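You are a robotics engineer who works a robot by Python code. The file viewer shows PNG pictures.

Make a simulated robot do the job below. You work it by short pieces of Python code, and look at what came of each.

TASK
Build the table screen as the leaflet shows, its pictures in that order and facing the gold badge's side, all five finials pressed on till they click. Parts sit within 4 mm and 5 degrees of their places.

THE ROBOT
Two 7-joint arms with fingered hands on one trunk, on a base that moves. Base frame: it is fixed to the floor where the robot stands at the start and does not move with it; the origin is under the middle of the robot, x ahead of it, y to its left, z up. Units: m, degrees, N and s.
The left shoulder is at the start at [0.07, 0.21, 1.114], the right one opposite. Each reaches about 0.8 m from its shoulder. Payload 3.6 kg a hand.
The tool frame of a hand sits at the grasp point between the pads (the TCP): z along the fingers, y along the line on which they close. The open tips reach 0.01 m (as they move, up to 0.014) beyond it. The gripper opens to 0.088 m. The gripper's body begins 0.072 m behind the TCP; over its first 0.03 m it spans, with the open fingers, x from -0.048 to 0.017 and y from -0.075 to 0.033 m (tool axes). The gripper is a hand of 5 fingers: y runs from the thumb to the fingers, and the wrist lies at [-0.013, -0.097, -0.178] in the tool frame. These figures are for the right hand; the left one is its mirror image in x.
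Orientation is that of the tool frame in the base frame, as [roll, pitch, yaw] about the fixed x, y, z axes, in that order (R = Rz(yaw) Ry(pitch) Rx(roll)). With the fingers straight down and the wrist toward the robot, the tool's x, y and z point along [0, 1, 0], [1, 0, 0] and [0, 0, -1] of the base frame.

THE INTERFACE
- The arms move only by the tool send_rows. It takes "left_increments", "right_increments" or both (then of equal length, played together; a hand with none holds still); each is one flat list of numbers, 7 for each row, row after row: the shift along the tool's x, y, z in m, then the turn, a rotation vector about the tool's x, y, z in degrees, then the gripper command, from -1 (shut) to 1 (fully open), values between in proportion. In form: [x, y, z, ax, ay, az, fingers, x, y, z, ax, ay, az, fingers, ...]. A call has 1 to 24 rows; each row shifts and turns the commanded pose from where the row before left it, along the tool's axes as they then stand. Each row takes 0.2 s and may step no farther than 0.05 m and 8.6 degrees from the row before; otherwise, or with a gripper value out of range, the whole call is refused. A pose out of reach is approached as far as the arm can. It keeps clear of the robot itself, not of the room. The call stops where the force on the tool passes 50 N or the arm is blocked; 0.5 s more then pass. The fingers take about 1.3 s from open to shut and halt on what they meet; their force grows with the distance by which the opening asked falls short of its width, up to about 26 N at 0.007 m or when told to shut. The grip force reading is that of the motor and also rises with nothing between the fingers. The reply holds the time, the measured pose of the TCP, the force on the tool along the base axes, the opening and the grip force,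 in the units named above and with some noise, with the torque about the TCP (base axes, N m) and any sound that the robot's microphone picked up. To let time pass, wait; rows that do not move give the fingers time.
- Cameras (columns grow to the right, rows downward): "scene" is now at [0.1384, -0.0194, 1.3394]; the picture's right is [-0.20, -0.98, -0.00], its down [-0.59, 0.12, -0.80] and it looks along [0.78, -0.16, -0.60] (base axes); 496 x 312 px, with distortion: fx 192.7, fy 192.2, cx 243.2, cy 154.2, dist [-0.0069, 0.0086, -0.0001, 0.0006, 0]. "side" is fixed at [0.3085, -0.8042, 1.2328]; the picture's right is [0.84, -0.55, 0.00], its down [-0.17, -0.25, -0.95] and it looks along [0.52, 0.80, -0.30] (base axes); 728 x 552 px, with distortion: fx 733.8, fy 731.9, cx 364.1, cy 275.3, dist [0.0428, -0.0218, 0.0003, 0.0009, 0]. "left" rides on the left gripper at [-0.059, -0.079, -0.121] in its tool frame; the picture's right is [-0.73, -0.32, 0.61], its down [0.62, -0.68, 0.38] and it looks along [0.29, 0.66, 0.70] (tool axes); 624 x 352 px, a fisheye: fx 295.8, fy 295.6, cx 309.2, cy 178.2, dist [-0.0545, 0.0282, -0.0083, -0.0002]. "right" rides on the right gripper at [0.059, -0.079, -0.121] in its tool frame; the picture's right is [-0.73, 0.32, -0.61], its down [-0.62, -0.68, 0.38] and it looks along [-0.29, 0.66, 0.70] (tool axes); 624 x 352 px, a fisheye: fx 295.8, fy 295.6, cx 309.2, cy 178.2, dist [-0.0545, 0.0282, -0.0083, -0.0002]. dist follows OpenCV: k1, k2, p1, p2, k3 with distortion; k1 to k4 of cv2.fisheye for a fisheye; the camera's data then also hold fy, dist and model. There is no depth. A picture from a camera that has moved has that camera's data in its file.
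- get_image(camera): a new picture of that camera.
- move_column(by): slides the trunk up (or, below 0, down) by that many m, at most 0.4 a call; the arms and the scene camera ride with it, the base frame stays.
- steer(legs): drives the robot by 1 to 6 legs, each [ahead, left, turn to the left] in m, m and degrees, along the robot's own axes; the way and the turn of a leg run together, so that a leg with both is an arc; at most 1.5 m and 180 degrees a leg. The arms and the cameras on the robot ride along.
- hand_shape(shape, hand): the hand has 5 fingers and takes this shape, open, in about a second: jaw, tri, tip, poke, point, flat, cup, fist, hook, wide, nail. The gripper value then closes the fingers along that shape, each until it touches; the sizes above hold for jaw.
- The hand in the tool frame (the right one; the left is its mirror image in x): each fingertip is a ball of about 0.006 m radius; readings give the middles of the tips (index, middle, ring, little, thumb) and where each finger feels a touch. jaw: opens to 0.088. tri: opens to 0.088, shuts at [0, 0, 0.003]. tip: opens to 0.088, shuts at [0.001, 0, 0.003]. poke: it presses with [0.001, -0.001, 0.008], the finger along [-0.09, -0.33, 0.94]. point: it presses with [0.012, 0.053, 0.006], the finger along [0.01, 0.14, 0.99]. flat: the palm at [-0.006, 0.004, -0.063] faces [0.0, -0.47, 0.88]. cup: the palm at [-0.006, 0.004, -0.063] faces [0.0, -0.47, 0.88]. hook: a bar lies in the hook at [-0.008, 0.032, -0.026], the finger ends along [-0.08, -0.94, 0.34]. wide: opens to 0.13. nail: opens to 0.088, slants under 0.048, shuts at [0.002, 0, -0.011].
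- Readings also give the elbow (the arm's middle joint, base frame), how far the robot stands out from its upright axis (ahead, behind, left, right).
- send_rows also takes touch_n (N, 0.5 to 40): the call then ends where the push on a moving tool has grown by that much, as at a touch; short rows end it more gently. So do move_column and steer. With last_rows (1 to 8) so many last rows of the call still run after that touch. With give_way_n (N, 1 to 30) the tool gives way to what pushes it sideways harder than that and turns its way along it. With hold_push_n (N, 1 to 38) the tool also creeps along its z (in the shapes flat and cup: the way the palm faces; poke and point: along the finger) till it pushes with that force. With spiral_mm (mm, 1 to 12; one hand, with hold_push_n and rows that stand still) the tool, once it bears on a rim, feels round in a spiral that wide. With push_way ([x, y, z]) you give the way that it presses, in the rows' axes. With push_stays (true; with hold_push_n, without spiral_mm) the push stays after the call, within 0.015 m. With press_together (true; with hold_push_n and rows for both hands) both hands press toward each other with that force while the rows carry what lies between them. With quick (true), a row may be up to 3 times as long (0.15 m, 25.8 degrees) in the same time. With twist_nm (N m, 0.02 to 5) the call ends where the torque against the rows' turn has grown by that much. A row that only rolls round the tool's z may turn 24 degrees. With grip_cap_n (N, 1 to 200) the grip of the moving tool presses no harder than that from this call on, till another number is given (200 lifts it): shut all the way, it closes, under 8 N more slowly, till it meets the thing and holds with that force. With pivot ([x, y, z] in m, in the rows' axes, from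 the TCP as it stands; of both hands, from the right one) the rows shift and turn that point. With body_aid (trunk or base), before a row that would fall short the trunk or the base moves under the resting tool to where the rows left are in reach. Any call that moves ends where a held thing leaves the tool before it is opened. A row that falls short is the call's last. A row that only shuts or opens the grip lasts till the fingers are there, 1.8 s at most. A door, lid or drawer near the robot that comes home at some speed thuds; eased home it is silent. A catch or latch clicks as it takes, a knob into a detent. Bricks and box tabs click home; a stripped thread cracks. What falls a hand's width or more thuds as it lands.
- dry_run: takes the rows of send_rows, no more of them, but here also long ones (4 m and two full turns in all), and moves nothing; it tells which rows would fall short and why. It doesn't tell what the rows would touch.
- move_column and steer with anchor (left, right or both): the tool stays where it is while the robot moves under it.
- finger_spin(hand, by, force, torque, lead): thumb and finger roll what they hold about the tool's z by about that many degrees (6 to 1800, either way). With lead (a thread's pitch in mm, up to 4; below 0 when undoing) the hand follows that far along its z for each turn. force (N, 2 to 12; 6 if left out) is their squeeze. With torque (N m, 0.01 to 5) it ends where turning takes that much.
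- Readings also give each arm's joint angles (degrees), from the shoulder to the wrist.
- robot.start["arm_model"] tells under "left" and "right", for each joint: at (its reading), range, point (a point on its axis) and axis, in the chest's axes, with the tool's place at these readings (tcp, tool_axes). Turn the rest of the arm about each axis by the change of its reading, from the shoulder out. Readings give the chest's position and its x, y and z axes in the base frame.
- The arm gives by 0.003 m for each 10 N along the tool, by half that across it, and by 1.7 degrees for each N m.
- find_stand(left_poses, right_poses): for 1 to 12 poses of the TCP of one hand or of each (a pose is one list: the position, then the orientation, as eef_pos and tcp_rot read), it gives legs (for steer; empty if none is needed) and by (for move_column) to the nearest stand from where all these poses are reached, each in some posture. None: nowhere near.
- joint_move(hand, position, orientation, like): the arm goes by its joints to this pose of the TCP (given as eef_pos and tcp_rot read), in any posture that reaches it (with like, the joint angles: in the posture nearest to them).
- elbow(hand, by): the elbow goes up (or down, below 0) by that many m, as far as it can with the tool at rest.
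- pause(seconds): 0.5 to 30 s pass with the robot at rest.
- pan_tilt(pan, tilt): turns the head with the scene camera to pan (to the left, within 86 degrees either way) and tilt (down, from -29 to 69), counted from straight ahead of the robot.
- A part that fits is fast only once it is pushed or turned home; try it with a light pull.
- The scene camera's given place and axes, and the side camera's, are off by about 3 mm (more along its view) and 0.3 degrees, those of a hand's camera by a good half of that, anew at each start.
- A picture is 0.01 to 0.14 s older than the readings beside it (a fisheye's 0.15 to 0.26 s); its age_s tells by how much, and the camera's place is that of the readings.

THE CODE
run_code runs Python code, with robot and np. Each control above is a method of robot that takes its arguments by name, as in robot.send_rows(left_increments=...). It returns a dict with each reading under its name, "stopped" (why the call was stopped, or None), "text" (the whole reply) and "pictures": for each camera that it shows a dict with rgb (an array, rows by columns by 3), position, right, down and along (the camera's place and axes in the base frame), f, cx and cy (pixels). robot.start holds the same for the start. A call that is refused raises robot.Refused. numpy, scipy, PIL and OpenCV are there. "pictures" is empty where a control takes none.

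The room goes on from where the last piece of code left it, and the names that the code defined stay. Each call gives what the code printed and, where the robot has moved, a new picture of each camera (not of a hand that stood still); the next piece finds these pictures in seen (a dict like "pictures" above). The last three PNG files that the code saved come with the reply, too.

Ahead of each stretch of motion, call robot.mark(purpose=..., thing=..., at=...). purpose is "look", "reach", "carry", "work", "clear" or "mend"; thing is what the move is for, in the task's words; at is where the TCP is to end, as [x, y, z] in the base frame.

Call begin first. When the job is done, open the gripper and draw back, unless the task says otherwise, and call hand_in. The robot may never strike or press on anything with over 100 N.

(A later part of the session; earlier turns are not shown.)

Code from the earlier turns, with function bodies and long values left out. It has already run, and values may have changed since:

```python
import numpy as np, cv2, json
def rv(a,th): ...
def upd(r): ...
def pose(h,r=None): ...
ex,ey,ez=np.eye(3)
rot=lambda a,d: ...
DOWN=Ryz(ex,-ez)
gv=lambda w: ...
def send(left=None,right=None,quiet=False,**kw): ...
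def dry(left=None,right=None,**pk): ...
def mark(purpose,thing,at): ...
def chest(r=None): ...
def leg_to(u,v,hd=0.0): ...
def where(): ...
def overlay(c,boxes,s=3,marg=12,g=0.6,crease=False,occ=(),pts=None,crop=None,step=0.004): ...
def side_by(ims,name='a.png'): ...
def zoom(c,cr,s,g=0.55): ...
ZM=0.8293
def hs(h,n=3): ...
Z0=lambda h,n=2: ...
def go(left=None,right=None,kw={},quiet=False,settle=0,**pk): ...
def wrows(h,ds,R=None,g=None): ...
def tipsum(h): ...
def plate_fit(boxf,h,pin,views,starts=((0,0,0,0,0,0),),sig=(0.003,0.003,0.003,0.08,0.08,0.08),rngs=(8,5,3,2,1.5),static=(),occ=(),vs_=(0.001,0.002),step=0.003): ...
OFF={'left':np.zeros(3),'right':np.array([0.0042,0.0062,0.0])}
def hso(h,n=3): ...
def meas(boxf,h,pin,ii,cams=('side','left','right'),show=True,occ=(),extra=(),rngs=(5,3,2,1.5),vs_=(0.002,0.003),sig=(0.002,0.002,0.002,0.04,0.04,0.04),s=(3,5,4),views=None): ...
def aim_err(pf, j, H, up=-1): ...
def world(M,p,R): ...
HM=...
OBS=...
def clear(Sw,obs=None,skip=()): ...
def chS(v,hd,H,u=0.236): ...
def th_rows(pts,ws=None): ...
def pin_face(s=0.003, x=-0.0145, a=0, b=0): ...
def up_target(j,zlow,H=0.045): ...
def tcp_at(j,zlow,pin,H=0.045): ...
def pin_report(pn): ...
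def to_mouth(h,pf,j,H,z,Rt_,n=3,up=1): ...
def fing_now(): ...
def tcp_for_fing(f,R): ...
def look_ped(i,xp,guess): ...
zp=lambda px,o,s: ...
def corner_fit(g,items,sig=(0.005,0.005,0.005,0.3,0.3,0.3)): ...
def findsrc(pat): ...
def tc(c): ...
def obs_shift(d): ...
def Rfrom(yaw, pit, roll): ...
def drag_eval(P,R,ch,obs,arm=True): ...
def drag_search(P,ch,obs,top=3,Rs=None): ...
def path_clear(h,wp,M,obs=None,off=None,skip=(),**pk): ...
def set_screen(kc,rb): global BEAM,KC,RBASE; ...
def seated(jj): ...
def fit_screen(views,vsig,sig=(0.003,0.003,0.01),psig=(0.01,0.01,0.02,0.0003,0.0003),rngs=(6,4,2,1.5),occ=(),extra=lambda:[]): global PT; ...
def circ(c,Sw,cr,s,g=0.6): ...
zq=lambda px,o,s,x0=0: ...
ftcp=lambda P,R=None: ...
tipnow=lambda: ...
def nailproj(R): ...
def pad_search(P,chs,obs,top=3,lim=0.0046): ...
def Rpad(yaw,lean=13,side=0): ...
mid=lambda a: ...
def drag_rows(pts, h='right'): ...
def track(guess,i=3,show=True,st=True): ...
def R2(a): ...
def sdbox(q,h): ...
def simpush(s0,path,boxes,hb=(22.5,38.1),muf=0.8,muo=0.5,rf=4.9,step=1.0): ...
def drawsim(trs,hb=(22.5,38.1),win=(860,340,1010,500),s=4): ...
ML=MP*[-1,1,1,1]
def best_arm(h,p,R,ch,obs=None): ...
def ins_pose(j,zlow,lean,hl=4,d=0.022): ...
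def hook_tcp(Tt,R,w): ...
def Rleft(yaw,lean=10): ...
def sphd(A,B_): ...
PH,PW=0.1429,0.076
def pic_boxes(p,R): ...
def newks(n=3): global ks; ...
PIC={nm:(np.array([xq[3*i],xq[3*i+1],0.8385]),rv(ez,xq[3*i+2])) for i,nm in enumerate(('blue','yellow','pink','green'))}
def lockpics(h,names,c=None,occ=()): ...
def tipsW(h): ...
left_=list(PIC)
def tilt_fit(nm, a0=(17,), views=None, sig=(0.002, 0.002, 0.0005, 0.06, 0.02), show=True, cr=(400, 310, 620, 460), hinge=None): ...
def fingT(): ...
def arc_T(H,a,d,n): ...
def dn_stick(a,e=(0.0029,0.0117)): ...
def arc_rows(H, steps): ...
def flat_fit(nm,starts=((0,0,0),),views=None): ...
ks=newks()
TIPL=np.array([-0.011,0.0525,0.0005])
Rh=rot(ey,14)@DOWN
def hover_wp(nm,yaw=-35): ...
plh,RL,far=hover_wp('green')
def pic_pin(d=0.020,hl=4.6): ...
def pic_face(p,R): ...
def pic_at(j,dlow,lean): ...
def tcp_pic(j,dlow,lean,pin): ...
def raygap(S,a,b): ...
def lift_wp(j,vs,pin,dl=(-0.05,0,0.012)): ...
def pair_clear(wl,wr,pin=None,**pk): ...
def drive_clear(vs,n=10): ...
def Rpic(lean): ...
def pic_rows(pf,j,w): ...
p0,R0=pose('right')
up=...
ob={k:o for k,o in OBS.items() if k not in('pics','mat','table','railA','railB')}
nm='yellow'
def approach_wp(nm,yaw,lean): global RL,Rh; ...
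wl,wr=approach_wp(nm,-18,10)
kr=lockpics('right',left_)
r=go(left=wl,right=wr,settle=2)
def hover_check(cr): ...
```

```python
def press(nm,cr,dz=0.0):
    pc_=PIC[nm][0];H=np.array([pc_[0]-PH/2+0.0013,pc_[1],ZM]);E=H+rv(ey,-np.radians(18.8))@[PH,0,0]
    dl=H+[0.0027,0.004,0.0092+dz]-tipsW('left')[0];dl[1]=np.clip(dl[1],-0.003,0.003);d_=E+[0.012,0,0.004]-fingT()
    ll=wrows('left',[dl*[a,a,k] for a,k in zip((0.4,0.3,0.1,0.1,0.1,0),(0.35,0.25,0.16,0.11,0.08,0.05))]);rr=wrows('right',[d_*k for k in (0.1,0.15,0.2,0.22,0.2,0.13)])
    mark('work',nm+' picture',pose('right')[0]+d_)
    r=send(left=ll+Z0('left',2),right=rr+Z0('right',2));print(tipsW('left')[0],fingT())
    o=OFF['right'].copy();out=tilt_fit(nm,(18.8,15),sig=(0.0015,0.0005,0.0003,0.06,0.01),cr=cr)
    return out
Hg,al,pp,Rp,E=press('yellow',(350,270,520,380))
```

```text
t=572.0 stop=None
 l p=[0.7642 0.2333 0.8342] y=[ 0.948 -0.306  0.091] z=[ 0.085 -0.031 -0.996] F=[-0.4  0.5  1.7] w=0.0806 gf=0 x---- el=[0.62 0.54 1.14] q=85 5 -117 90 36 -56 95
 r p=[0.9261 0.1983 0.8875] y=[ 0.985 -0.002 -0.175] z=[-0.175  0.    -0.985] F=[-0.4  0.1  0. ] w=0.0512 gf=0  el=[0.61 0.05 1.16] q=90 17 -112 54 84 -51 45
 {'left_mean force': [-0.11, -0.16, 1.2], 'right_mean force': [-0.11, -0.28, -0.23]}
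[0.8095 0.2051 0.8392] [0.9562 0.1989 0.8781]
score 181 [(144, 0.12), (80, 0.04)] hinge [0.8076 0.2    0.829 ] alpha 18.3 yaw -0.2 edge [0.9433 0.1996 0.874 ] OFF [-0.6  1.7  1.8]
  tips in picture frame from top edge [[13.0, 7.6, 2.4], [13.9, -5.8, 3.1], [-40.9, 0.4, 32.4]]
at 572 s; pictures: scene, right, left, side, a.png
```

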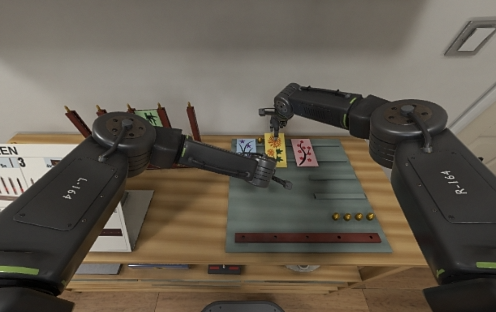

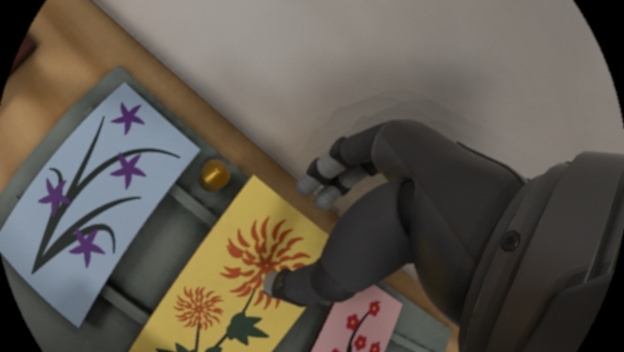

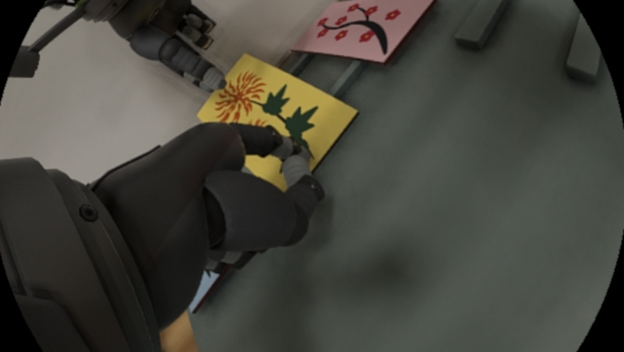

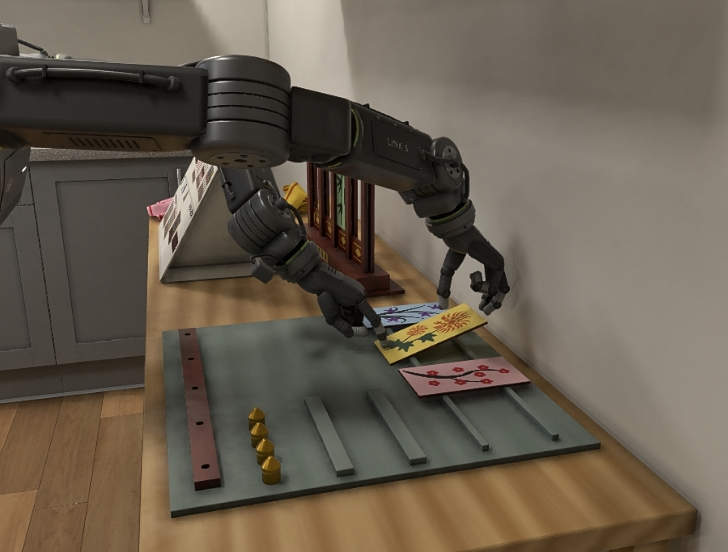

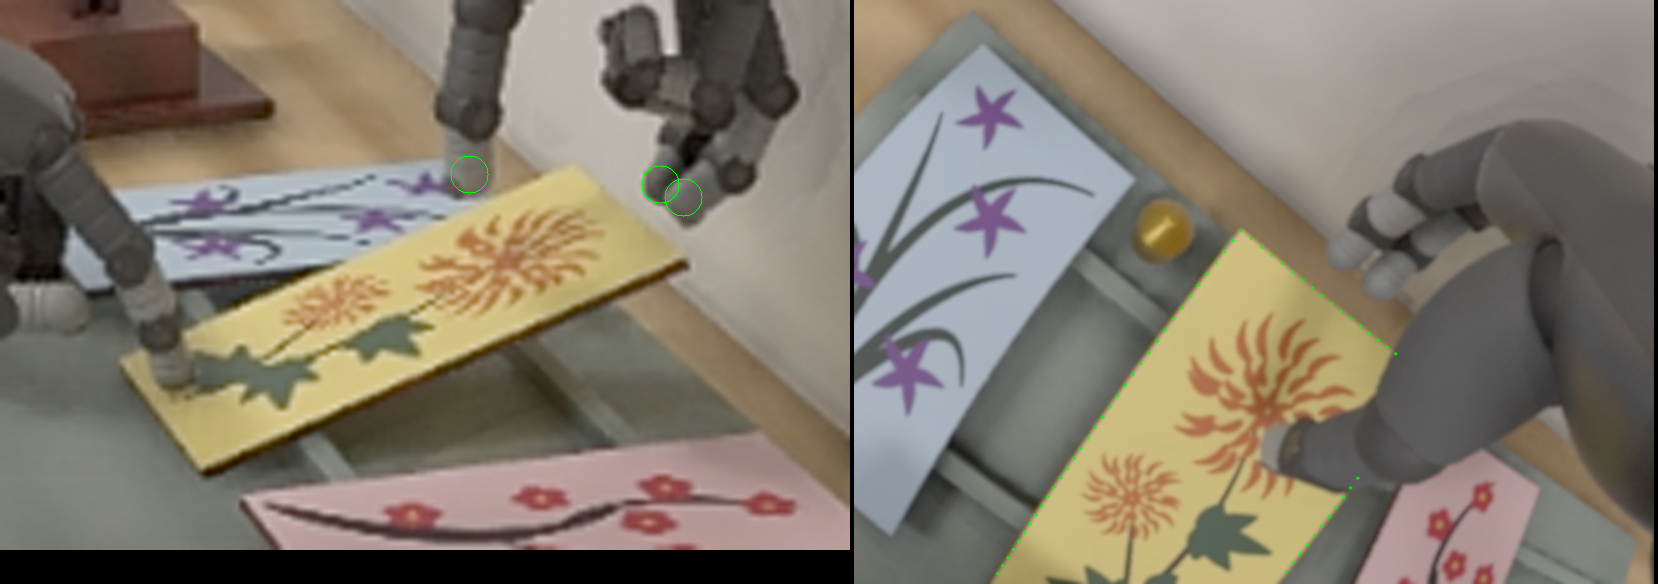

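```python
def raise_pic(nm,Hg,E,lean,cr):
    Hh=np.array([Hg[0],Hg[1],ZM]);T0=fingT();print(T0-E);zz=0.0118+(10-lean)*0.0002
    pts=[E+[0.009,0,-0.0065],E+[0.002,0,-zz+0.0013],E+[-0.0045,0,-zz]]
    mark('work',nm+' picture',arc_T(Hh,60,0.016,0.006))
    r=send(right=wrows('right',np.diff([T0]+pts,axis=0)),quiet=True);print(fingT()-E)
    LP=np.array([(1.2,9.1),(0,8.7),(-1.7,8.2),(-3.5,7.5),(-5,6.7),(-6.2,6.1),(-7,5.9),(-7.4,5.9),(-7.5,5.9)])/1000
    st_=[(a,*dn_stick(a,(0.0045,zz)),lean,0.05) for a in (20,22,25,29,34,40)]+[(46,0.013,0.0056,lean-1,0.05),(53,0.015,0.0056,lean-2,0.046),(60,0.0165,0.0056,lean-3.5,0.042)]
    rr=arc_rows(Hh,st_);ll=wrows('left',np.diff([[0.0022,0,0.0094]]+[[a,0,b] for a,b in LP],axis=0))
    r=send(left=ll+Z0('left',2),right=rr+[[0,0,0,0,0,0,rr[-1][6]]]*2);print(tipsW('left')[0],fingT())
    return tilt_fit(nm,(60,62,58),sig=(0.004,0.001,0.0002,0.06,0.02),hinge=Hh+[0.002,0,0],cr=cr)
OFF['right']=np.array([0,0.001,0.0004])
Hg,al,pp,Rp,E=raise_pic('yellow',Hg,np.array([0.9433,0.1996,0.8743]),10,(340,220,520,380))
```

```text
[0.0125 0.0002 0.0052]
[-0.0032  0.0019 -0.0118]
t=575.4 stop=None
 l p=[0.7551 0.2314 0.8295] y=[ 0.95  -0.301  0.089] z=[ 0.084 -0.03  -0.996] F=[-0.4 -0.  -0.5] w=0.0806 gf=0  el=[0.61 0.54 1.13] q=85 5 -117 92 35 -58 96
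 r p=[0.8482 0.196  0.9421] y=[ 0.994  0.003 -0.11 ] z=[-0.11  -0.    -0.994] F=[ 1.1 -0.3  0.1] w=0.0403 gf=0  el=[ 0.58 -0.02  1.22] q=103 31 -116 90 71 -55 68
 {'left_mean force': [-0.14, -0.33, 0.29], 'right_mean force': [-0.43, -0.02, 0.34]}
[0.7998 0.2052 0.8334] [0.8745 0.197  0.9354]
score 176 [(144, 0.17), (92, 0.13)] hinge [0.8096 0.1983 0.8291] alpha 62.2 yaw -2.7 edge [0.8761 0.1952 0.9555] OFF [-0.6 -1.2  2.9]
  tips in picture frame from top edge [[-17.5, 6.5, -5.9], [-15.7, -7.6, -6.7], [-34.9, -3.3, 45.2]]
at 575 s; pictures: scene, right, left, side, a.png
```

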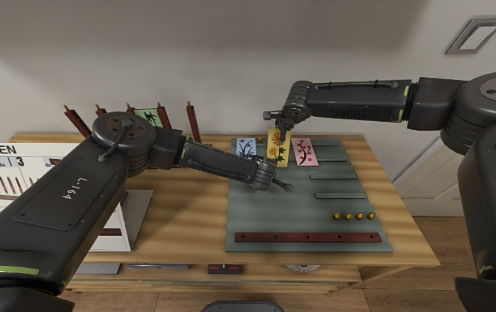

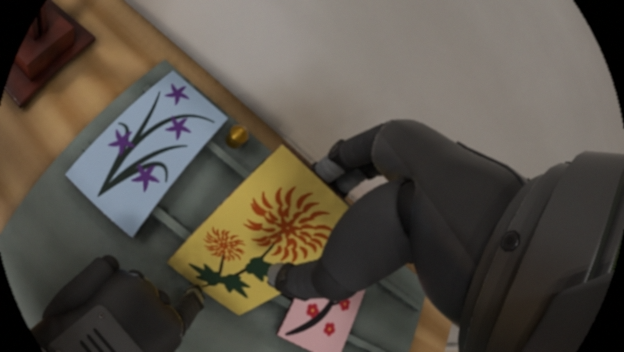

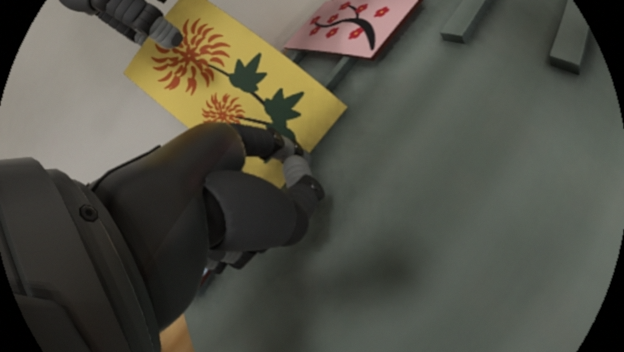

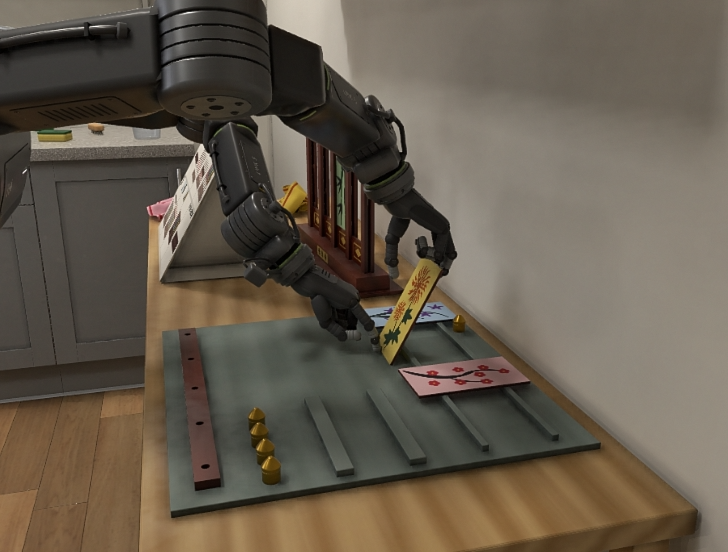

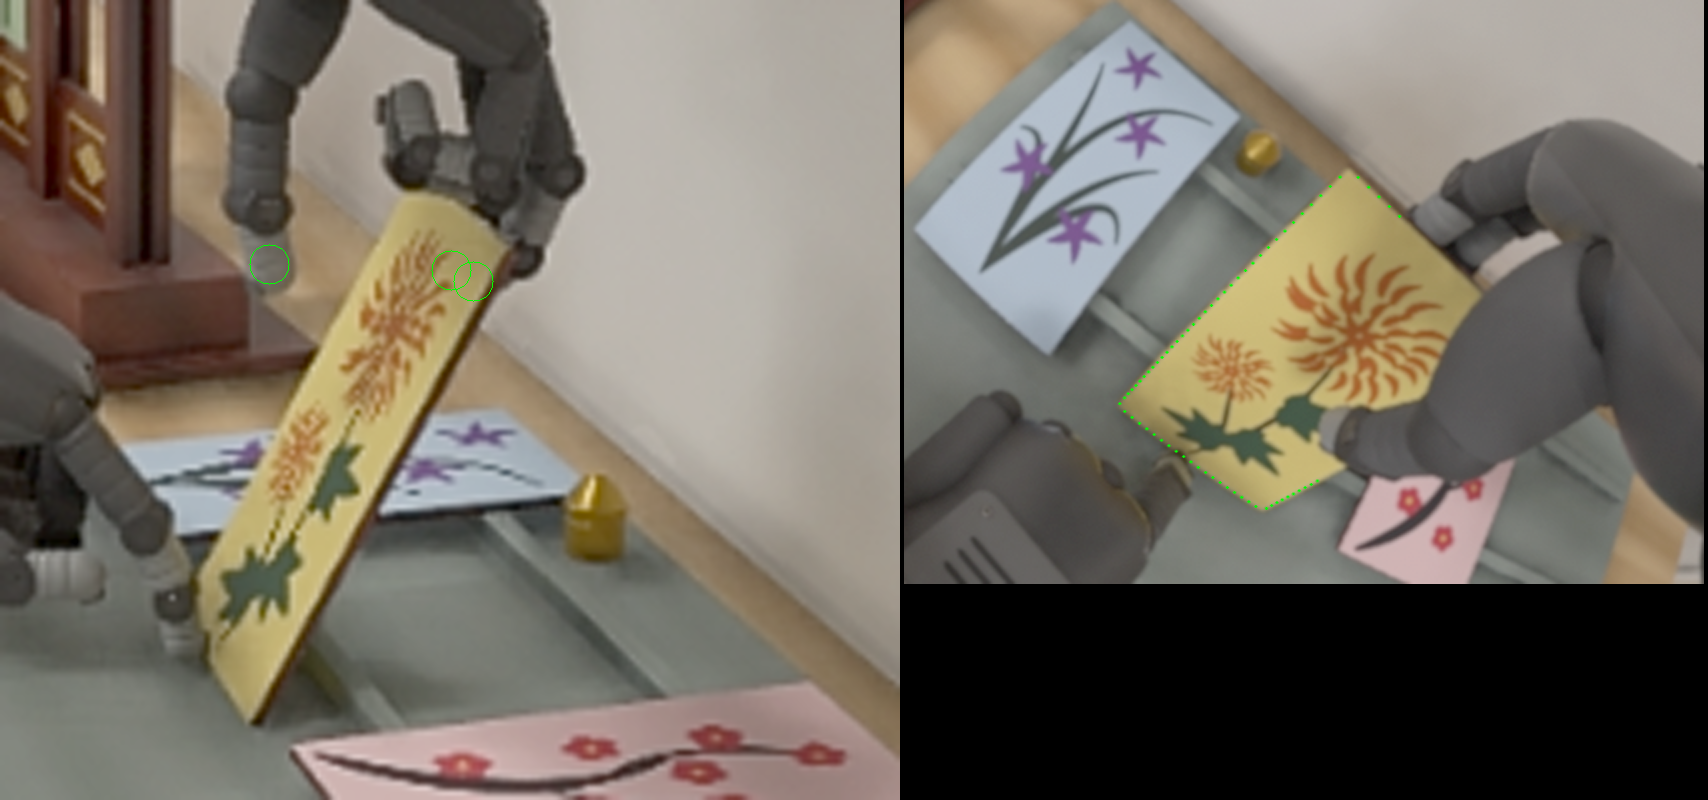

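```python
def pinch_pic(nm,Hg):
    Hh=np.array([Hg[0],Hg[1]+0.0004,ZM])
    rr=arc_rows(Hh,[(68,.018,.0056,4.5,.036),(74,.0195,.0056,2.5,.029),(79,.02,.0056,0.5,.024),(81.5,.02,.0056,0,.020)])
    mark('reach',nm+' picture',arc_T(Hh,85,0.023,0.0))
    r=send(right=rr+[[0,0,0,0,0,0,-1]]*1,grip_cap_n=12);tipsum('right')
    pf,pn=plate_fit(pic_face,'right',pic_pin(0.0215,3.5),[hso('right'),newks()],sig=(0.002,0.002,0.002,0.03,0.06,0.03),rngs=(6,4,2,1.5),vs_=(0.002,0.002));print(pf[0],pn)
    side_by([overlay(k,pic_face(*pf),s=3,marg=30) for k in plate_fit.views],'a.png');return pn
pin=pinch_pic(nm,Hg)
def lift_wp(j,vs,pin,yaw,dl=(-0.05,0,0.012)):
    vb=chest()[0][1]-0.001;p0,R0=pose('right');pl,Rl=pose('left');p1,R1=tcp_pic(j,dl,6.5,pin);p1=p1-[0,vs-vb,0]
    wr=[(p0+[0,0,0.004],R0,None,0.3),(p0+[0,0,0.05],R0,None,0.7),(np.array([p1[0]-0.002,0.6*p0[1]+0.4*p1[1],1.12]),rot(ey,-6)@DOWN),(p1,R1,None,0.6)]
    wl=[(pl+[-0.006,0.003,0.012],Rl,None,0.6),(pl+[-0.025,0.03,0.085],Rl),(np.array([0.735,min(vb+0.12,0.42),1.10]),Rleft(yaw/2,2)),(np.array([0.775,vb+0.31,1.155]),DOWN)]
    return wl,wr
for vs in (0.5,0.56):
    ch=chS(vs,0,1.176,0.236);o=[]
    for dl,ln in (((-0.05,0,0.012),6.5),((0,0,0.008),6),((0,0,-0.04),2),((0,0,-0.125),0)):
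        p,R=tcp_pic(3,dl,ln,pin);c_=clear(world(HM['tri'],p,R));o.append(best_arm('right',p,R,ch)+' h%.0f%s'%(c_[0]*1000,c_[1]))
    print(vs,o)
wl,wr=lift_wp(3,0.55,pin,-18);pair_clear(wl,wr,pin);dry(left=wl,right=wr)
```

```text
t=578.4 stop=None
 r p=[0.8162 0.2011 0.9523] y=[ 1.    -0.    -0.005] z=[-0.005 -0.005 -1.   ] F=[ 0.1 -0.6 -0.8] w=0.0024 gf=12 xx--x el=[ 0.57 -0.04  1.24] q=106 35 -119 104 59 -58 82
578.4 idx [8.  3.2 3.1] mid [-8.   4.4  2.1] th [ 0.  -8.   1.9] w 2.4 gf 12.0
score 163 [(106, 0.13), (143, 0.28)] in hand moved [-3.   1.  -4.3] [-1.1 -0.9 -2.7] sd [0.4 1.2 0.4] [0.2 0.1 0.1]
[0.8127 0.1973 0.9036] (array([-0.003 , -0.002 ,  0.0486]), array([[ 0.0187,  0.9988, -0.0464],
       [ 0.0416, -0.0471, -0.998 ],
       [-0.999 ,  0.0167, -0.0424]]))
0.5 ['L0.46 m23 sw140 70shelf h62shelf', 'L0.50 m25 sw135 29shelf h21shelf', 'L0.51 m24 sw130 56shelf h48shelf', 'L0.51 m25 sw125 122shelf h5pin4']
0.56 ['L0.44 m23 sw130 70shelf h62shelf', 'L0.48 m25 sw130 29shelf h21shelf', 'L0.49 m24 sw125 56shelf h48shelf', 'L0.48 m25 sw120 124shelf h5pin4']
14 54/13mat/p9 51/20mat/p12 45/54mat/p23 53/95mat/p33 60/129leaflet/p42 63/149shelf/p56 69/129post4/p73 65/119post4/p92 65/118pin4/p113 75/105pin4/p139 95/92pin4/p169 118/97shelf/p199 145/83shelf/p225 173/70shelf/p246 183/66shelf/p254
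14 rows: every row is in reach
left fingertips at the last pose, as now bent (base frame): [[0.978, 0.343, 1.156], [0.927, 0.379, 1.204], [0.929, 0.392, 1.208], [0.932, 0.402, 1.212], [0.951, 0.347, 1.179]]
right fingertips at the last pose, as now bent (base frame): [[0.862, 0.05, 1.174], [0.858, 0.034, 1.175], [0.836, 0.026, 1.226], [0.833, 0.017, 1.23], [0.849, 0.045, 1.173]]
at 578 s; pictures: scene, right, side, a.png
```

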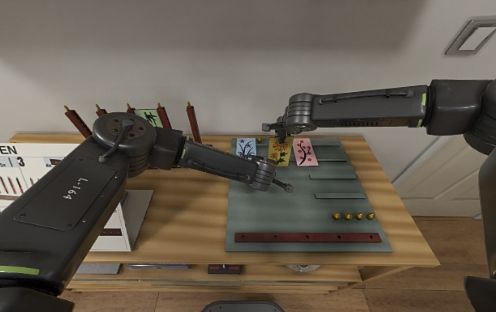

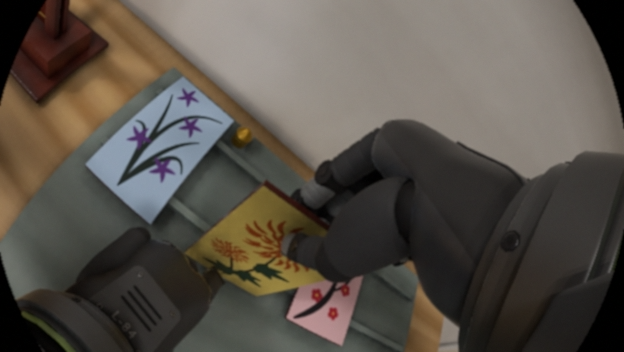

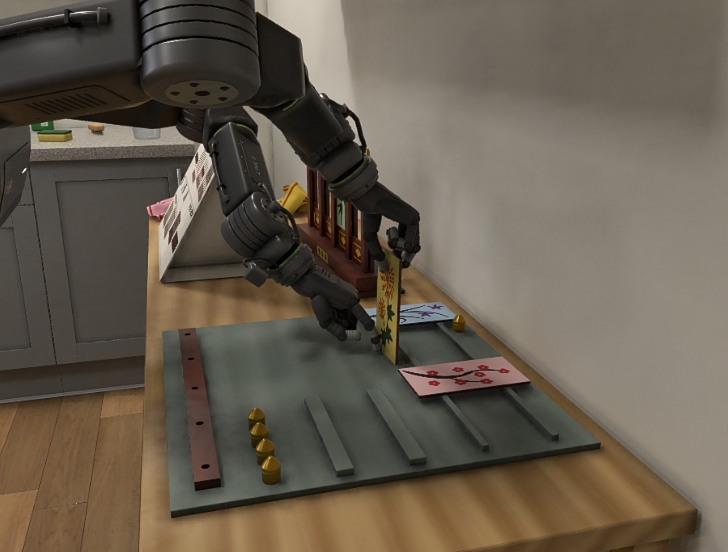

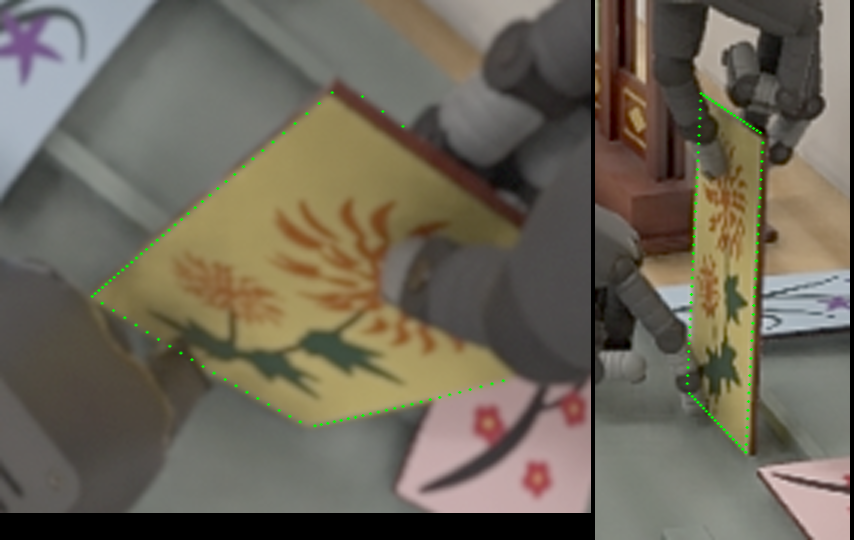

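```python
ZS=[(0,0,0,0,0,0),(-0.003,0,0,0,0,0),(0.003,0,0,0,0,0),(-0.003,0.002,0,0,0,0),(0,-0.002,0,0,0,0)]
def pic_inhand(pin,show=True):
    pf,pn=plate_fit(pic_face,'right',pin,[hso('right'),newks()],starts=ZS,sig=(0.002,0.002,0.002,0.04,0.06,0.04),rngs=(5,3,2,1.5),vs_=(0.004,0.002));print(pf[0],pn[0])
    if show:side_by([overlay(k,pic_face(*pf),s=3,marg=30) for k in plate_fit.views],'b.png')
    return pf,pn
pf,pin=pic_inhand(pin)
wl,wr=lift_wp(3,0.55,pin,-18)
mark('carry','yellow picture',tcp_pic(3,(0,0,-0.12),0,pin)[0])
r=go(left=wl,right=wr);tipsum('right');left_.remove(nm);drive_clear(0.55,20)
```

```text
score 190 [(107, 0.06), (142, 0.19)] in hand moved [-0.  -0.3  2.9] [-0.8 -0.3 -0.1] sd [0.5 1.4 0.6] [0.1 0.1 0.1]
[0.8129 0.1977 0.9021] [-0.003  -0.0023  0.0515]
t=582.5 stop=None
 l p=[0.7776 0.6317 1.1572] y=[ 1.    -0.01  -0.003] z=[-0.003  0.    -1.   ] F=[ 0.6 -0.   0.7] w=0.0806 gf=0  el=[0.44 0.8  1.26] q=126 64 -106 103 86 -74 39
 r p=[0.806  0.2964 1.1798] y=[0.99  0.005 0.139] z=[ 0.139  0.027 -0.99 ] F=[1.  0.3 0.2] w=0.0002 gf=12 xx--x el=[0.54 0.02 1.35] q=129 23 -108 97 81 -69 77
582.5 idx [5.9 2.6 4.8] mid [-6.9  4.4  3.4] th [ 1.  -8.4  2.2] w 0.2 gf 12.3
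drive (np.float64(0.054992727009840106), 'shelf')
at 582 s; pictures: scene, right, left, side, b.png
```

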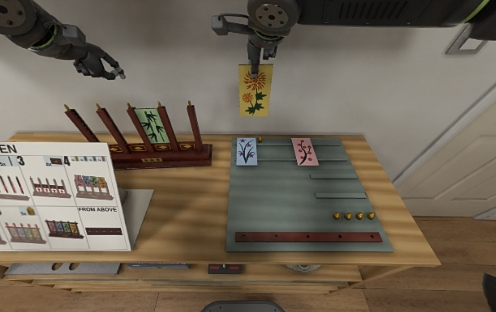

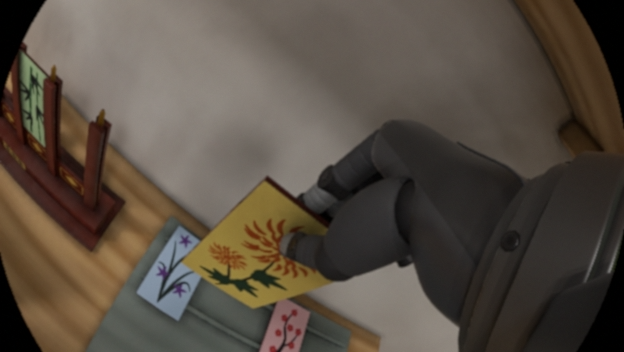

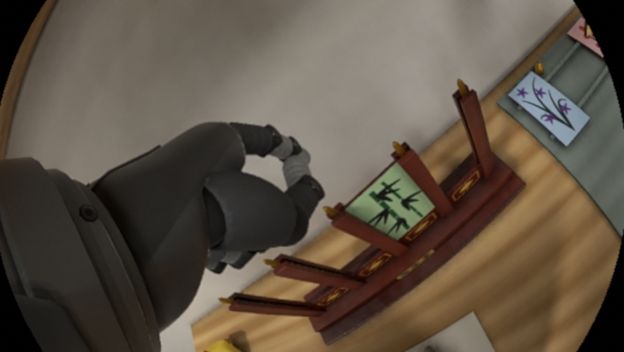

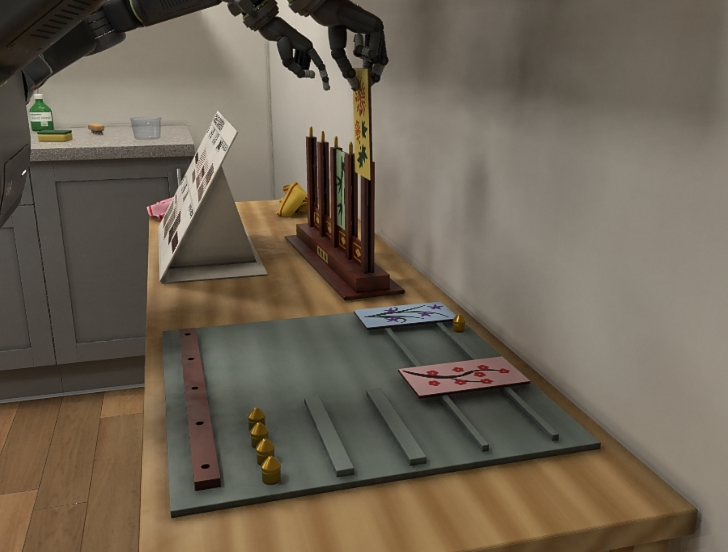

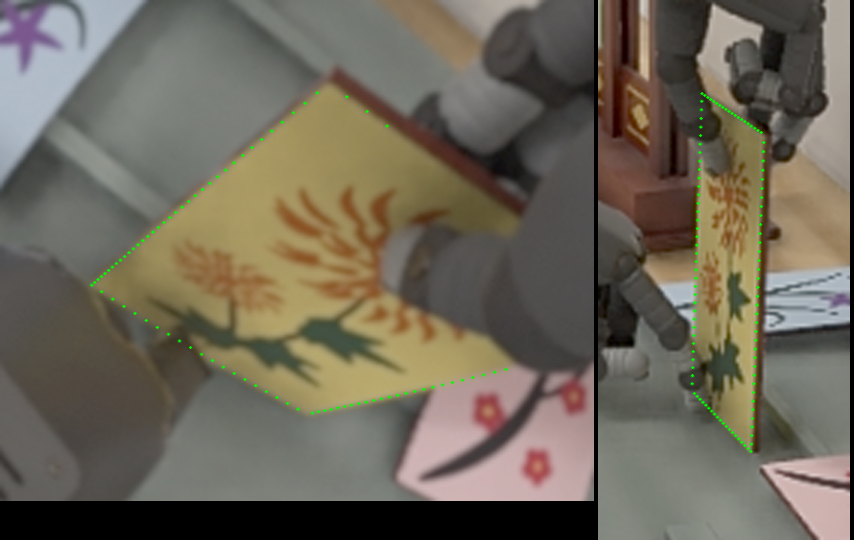

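```python
r=upd(robot.steer(legs=[leg_to(0.236,0.55,0)]));where();tipsum('right')
ZS=[(0,0,0,0,0,0),(-0.003,0,0,0,0,0),(0.003,0,0,0,0,0),(0,0,-0.003,0,-0.06,0),(0,0,0.003,0,0.06,0),(0,0.002,0,0,0,-0.04),(0,-0.002,0,0,0,0.04)]
def pic_meas(j,pin,multi=False,show=True):
    if multi: pf,pin=plate_fit(pic_face,'right',pin,[hso('right')],starts=ZS,sig=(0.002,0.002,0.002,0.05,0.06,0.05),rngs=(8,5,3,2,1.5),vs_=(0.00001,0.00001))
    pf,pn=meas(pic_face,'right',pin,[0,1,2,3,4],cams=('side','right'),s=(4,8),vs_=(0.004,0.004),rngs=(7,5,3,2,1.5) if multi else (5,3,2,1.5),show=show,occ=[pic_boxes(*pic_at(k,(0,0,-0.145),0))[0] for k in seated])
    aim_err(pf,j,PH,1);return pf,pn
seated=[2]
pf,pin=pic_meas(3,pin,True);print(pin)
```

```text
robot [0.2385 0.5475] hd 0.2 chest [0.2416 0.5507 1.1735] [0.601, 0.267, 0.546, 0.371]
584.7 idx [6.9 3.  4.1] mid [-6.3  3.7  3.4] th [-0.4 -8.2  1.7] w 0.1 gf 11.6
score 104 [(110, 0.06)] in hand moved [ 0.4 -5.   0.3] [ 5.8  0.5 -1.3] sd [0.7 0.2 0.3] [0.3 0.1 0.1]
score 1625 [(928, 0.17), (1533, 0.23)] in hand moved [-0.   0.1  0.2] [0. 0. 0.] sd [0.2 0.2 0.1] [0.1 0.1 0.1]
  off right [ 1.2 -2.3  1.4]
lower edge err mm [-61.5  -3.4  10.8] deg [ 0.6 -0.6  1. ]
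(array([-0.0026, -0.0072,  0.052 ]), array([[ 0.0155,  0.9974, -0.07  ],
       [ 0.1301, -0.0715, -0.9889],
       [-0.9914,  0.0063, -0.1308]]))
at 585 s; pictures: scene, right, left, side, a.png
```

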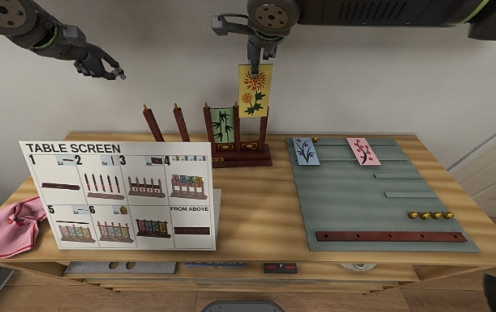

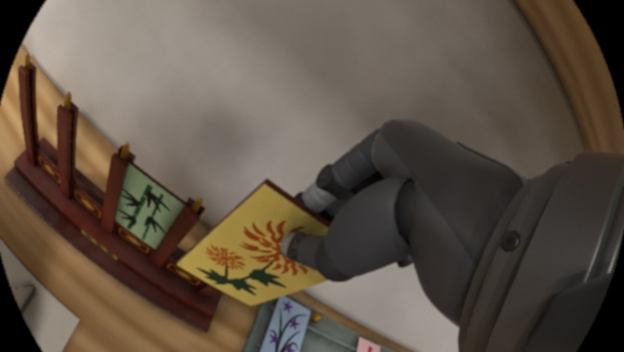

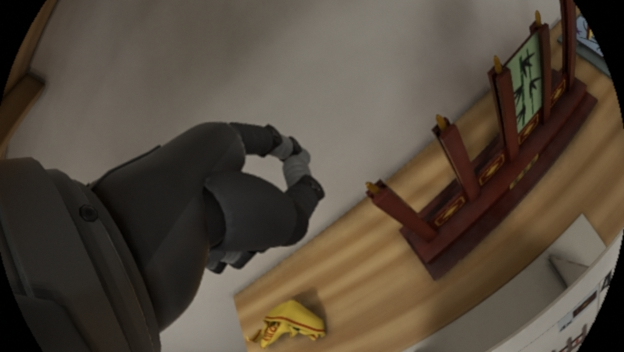

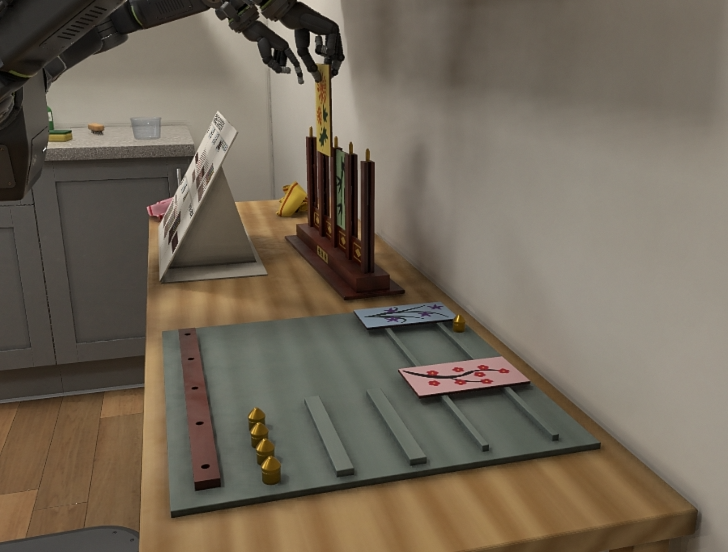

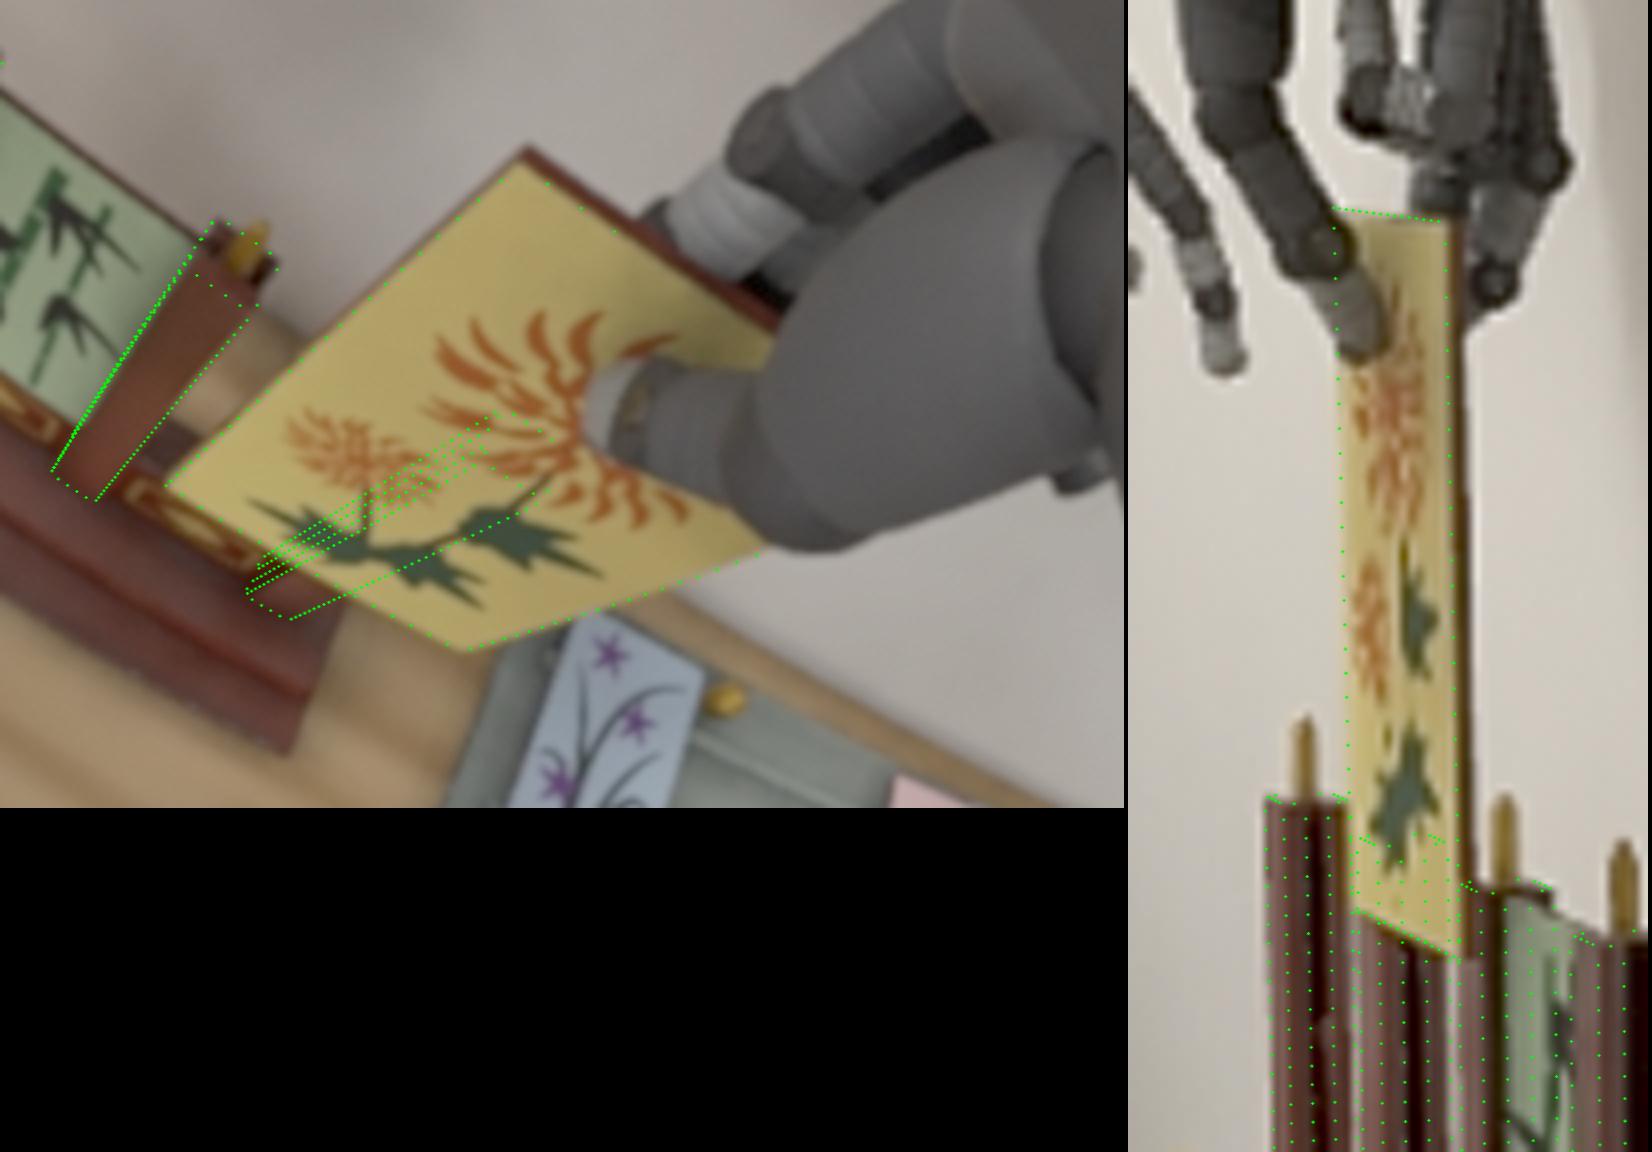

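```python
LN=3.0
p,R=tcp_pic(3,(0,0,0.006),LN,pin);print(clear(world(HM['tri'],p,R)))
r=send(right=pic_rows(pf,3,[((-0.035,0,0.009),2.5,2),((-0.016,0,0.006),LN,2)])+Z0('right',2),quiet=True)
pf,pin=pic_meas(3,pin)
```

```text
(np.float64(0.022852021614468074), 'shelf', np.int64(0))
score 1561 [(853, 0.21), (1555, 0.24)] in hand moved [-0.2  0.3  0.9] [ 0.2 -0.   0.7] sd [0.2 0.2 0.1] [0.1 0.1 0.1]
  off right [-0.6  1.2  1.2]
lower edge err mm [-15.5   0.2   5.5] deg [-0.1 -3.1 -0.6]
at 586 s; pictures: scene, right, side, a.png
```

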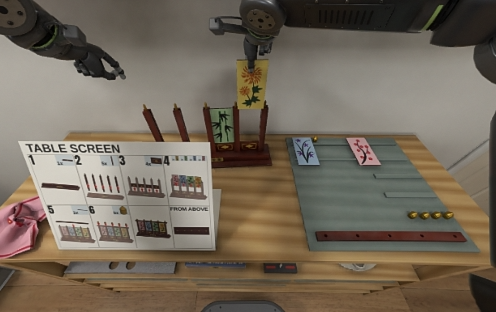

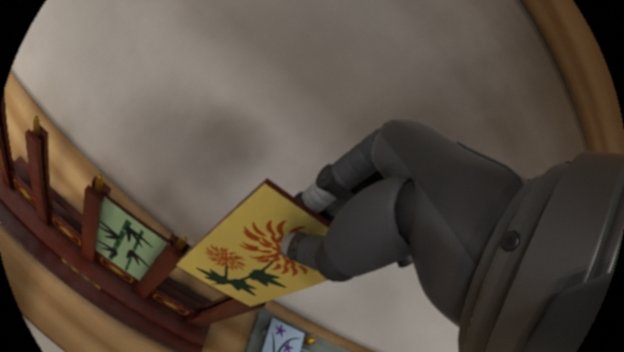

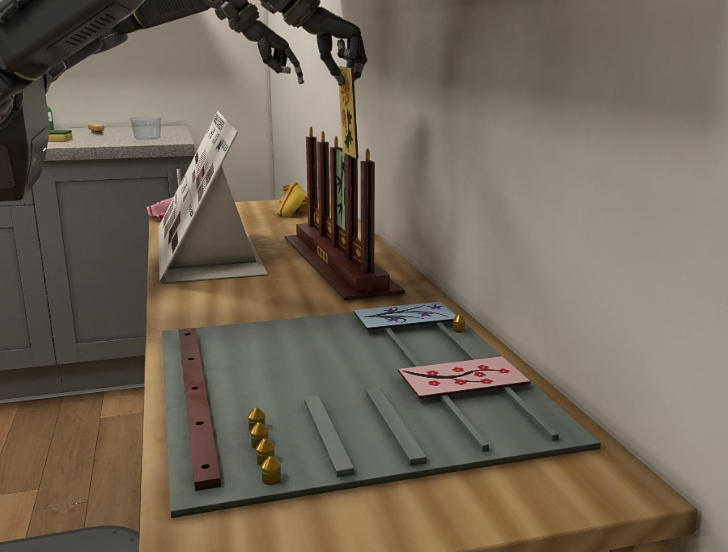

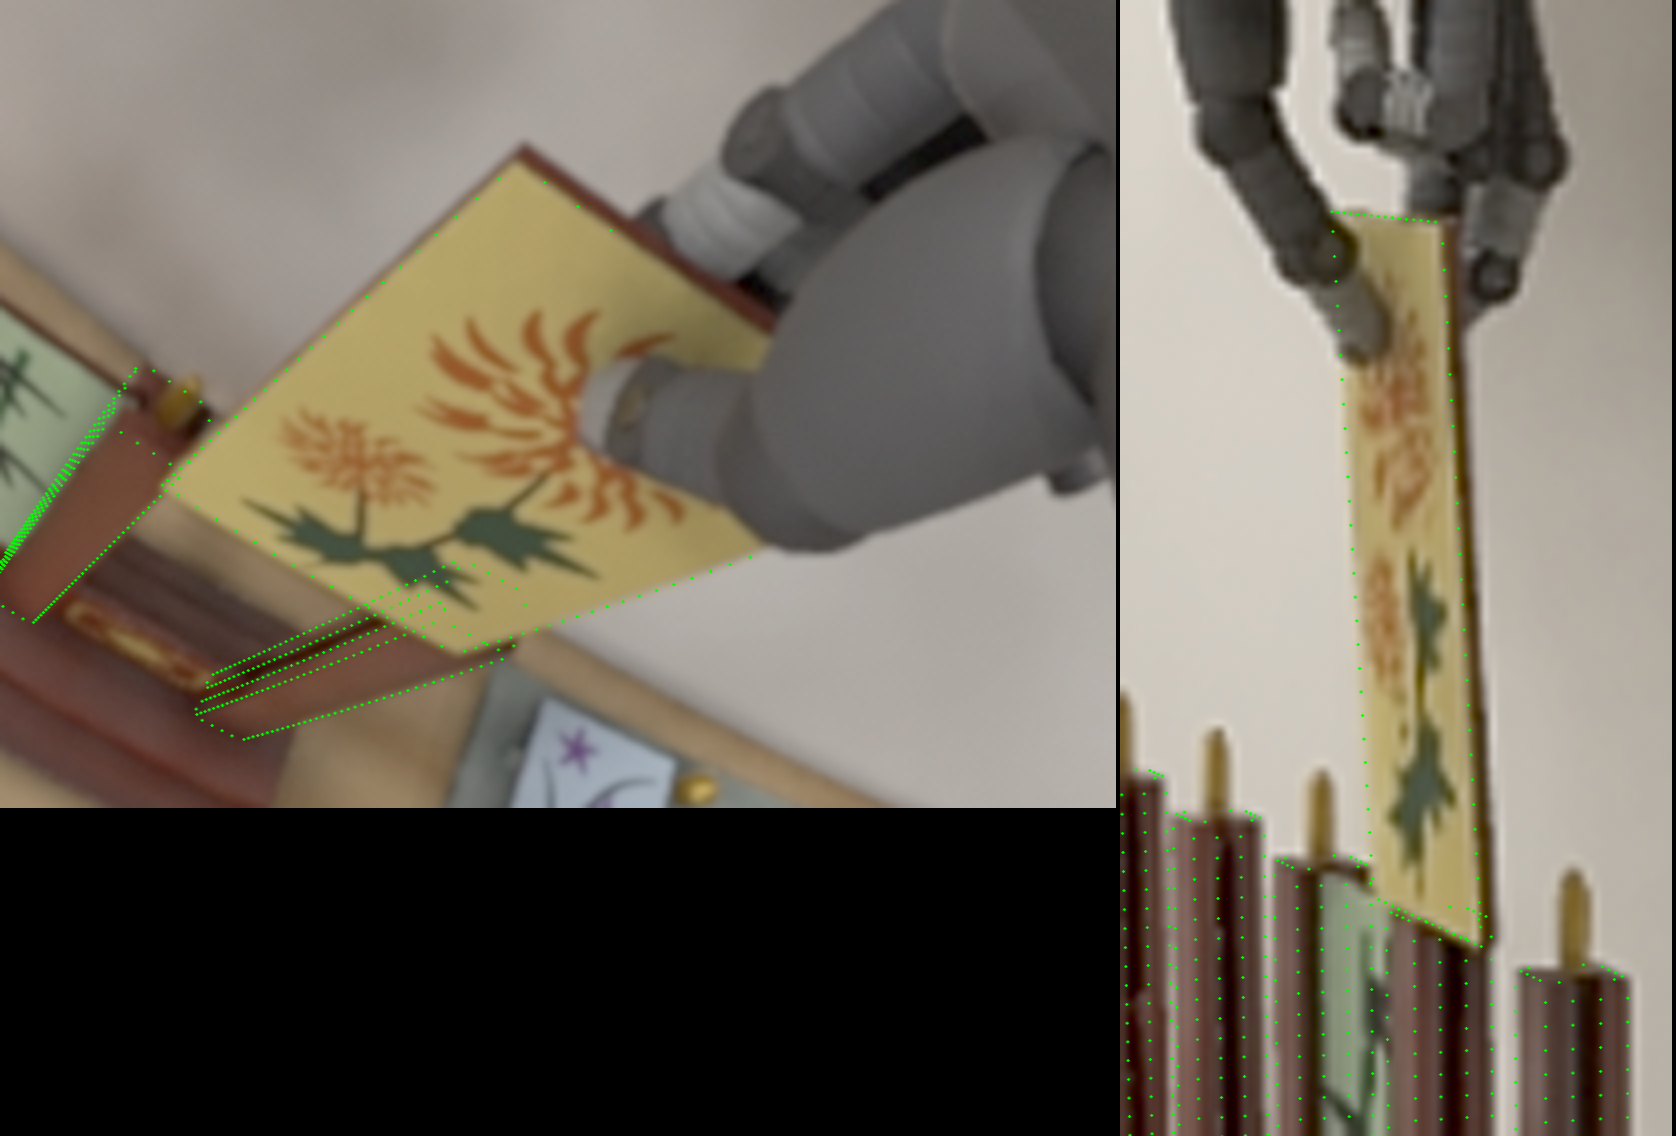

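```python
r=send(right=pic_rows(pf,3,[((-0.004,0,0.004),LN,1),((0,0,0.003),LN,1)])+Z0('right',2),quiet=True)
pf,pin=pic_meas(3,pin)
```

```text
score 1564 [(857, 0.2), (1550, 0.25)] in hand moved [ 0.4  0.1 -0.6] [-0.6 -0.2  0.9] sd [0.2 0.2 0.1] [0.1 0.1 0.1]
  off right [ 0.9  1.4 -0.1]
lower edge err mm [1.4 0.9 3.1] deg [ 0.2 -3.3 -0.9]
at 587 s; pictures: scene, right, side, a.png
```

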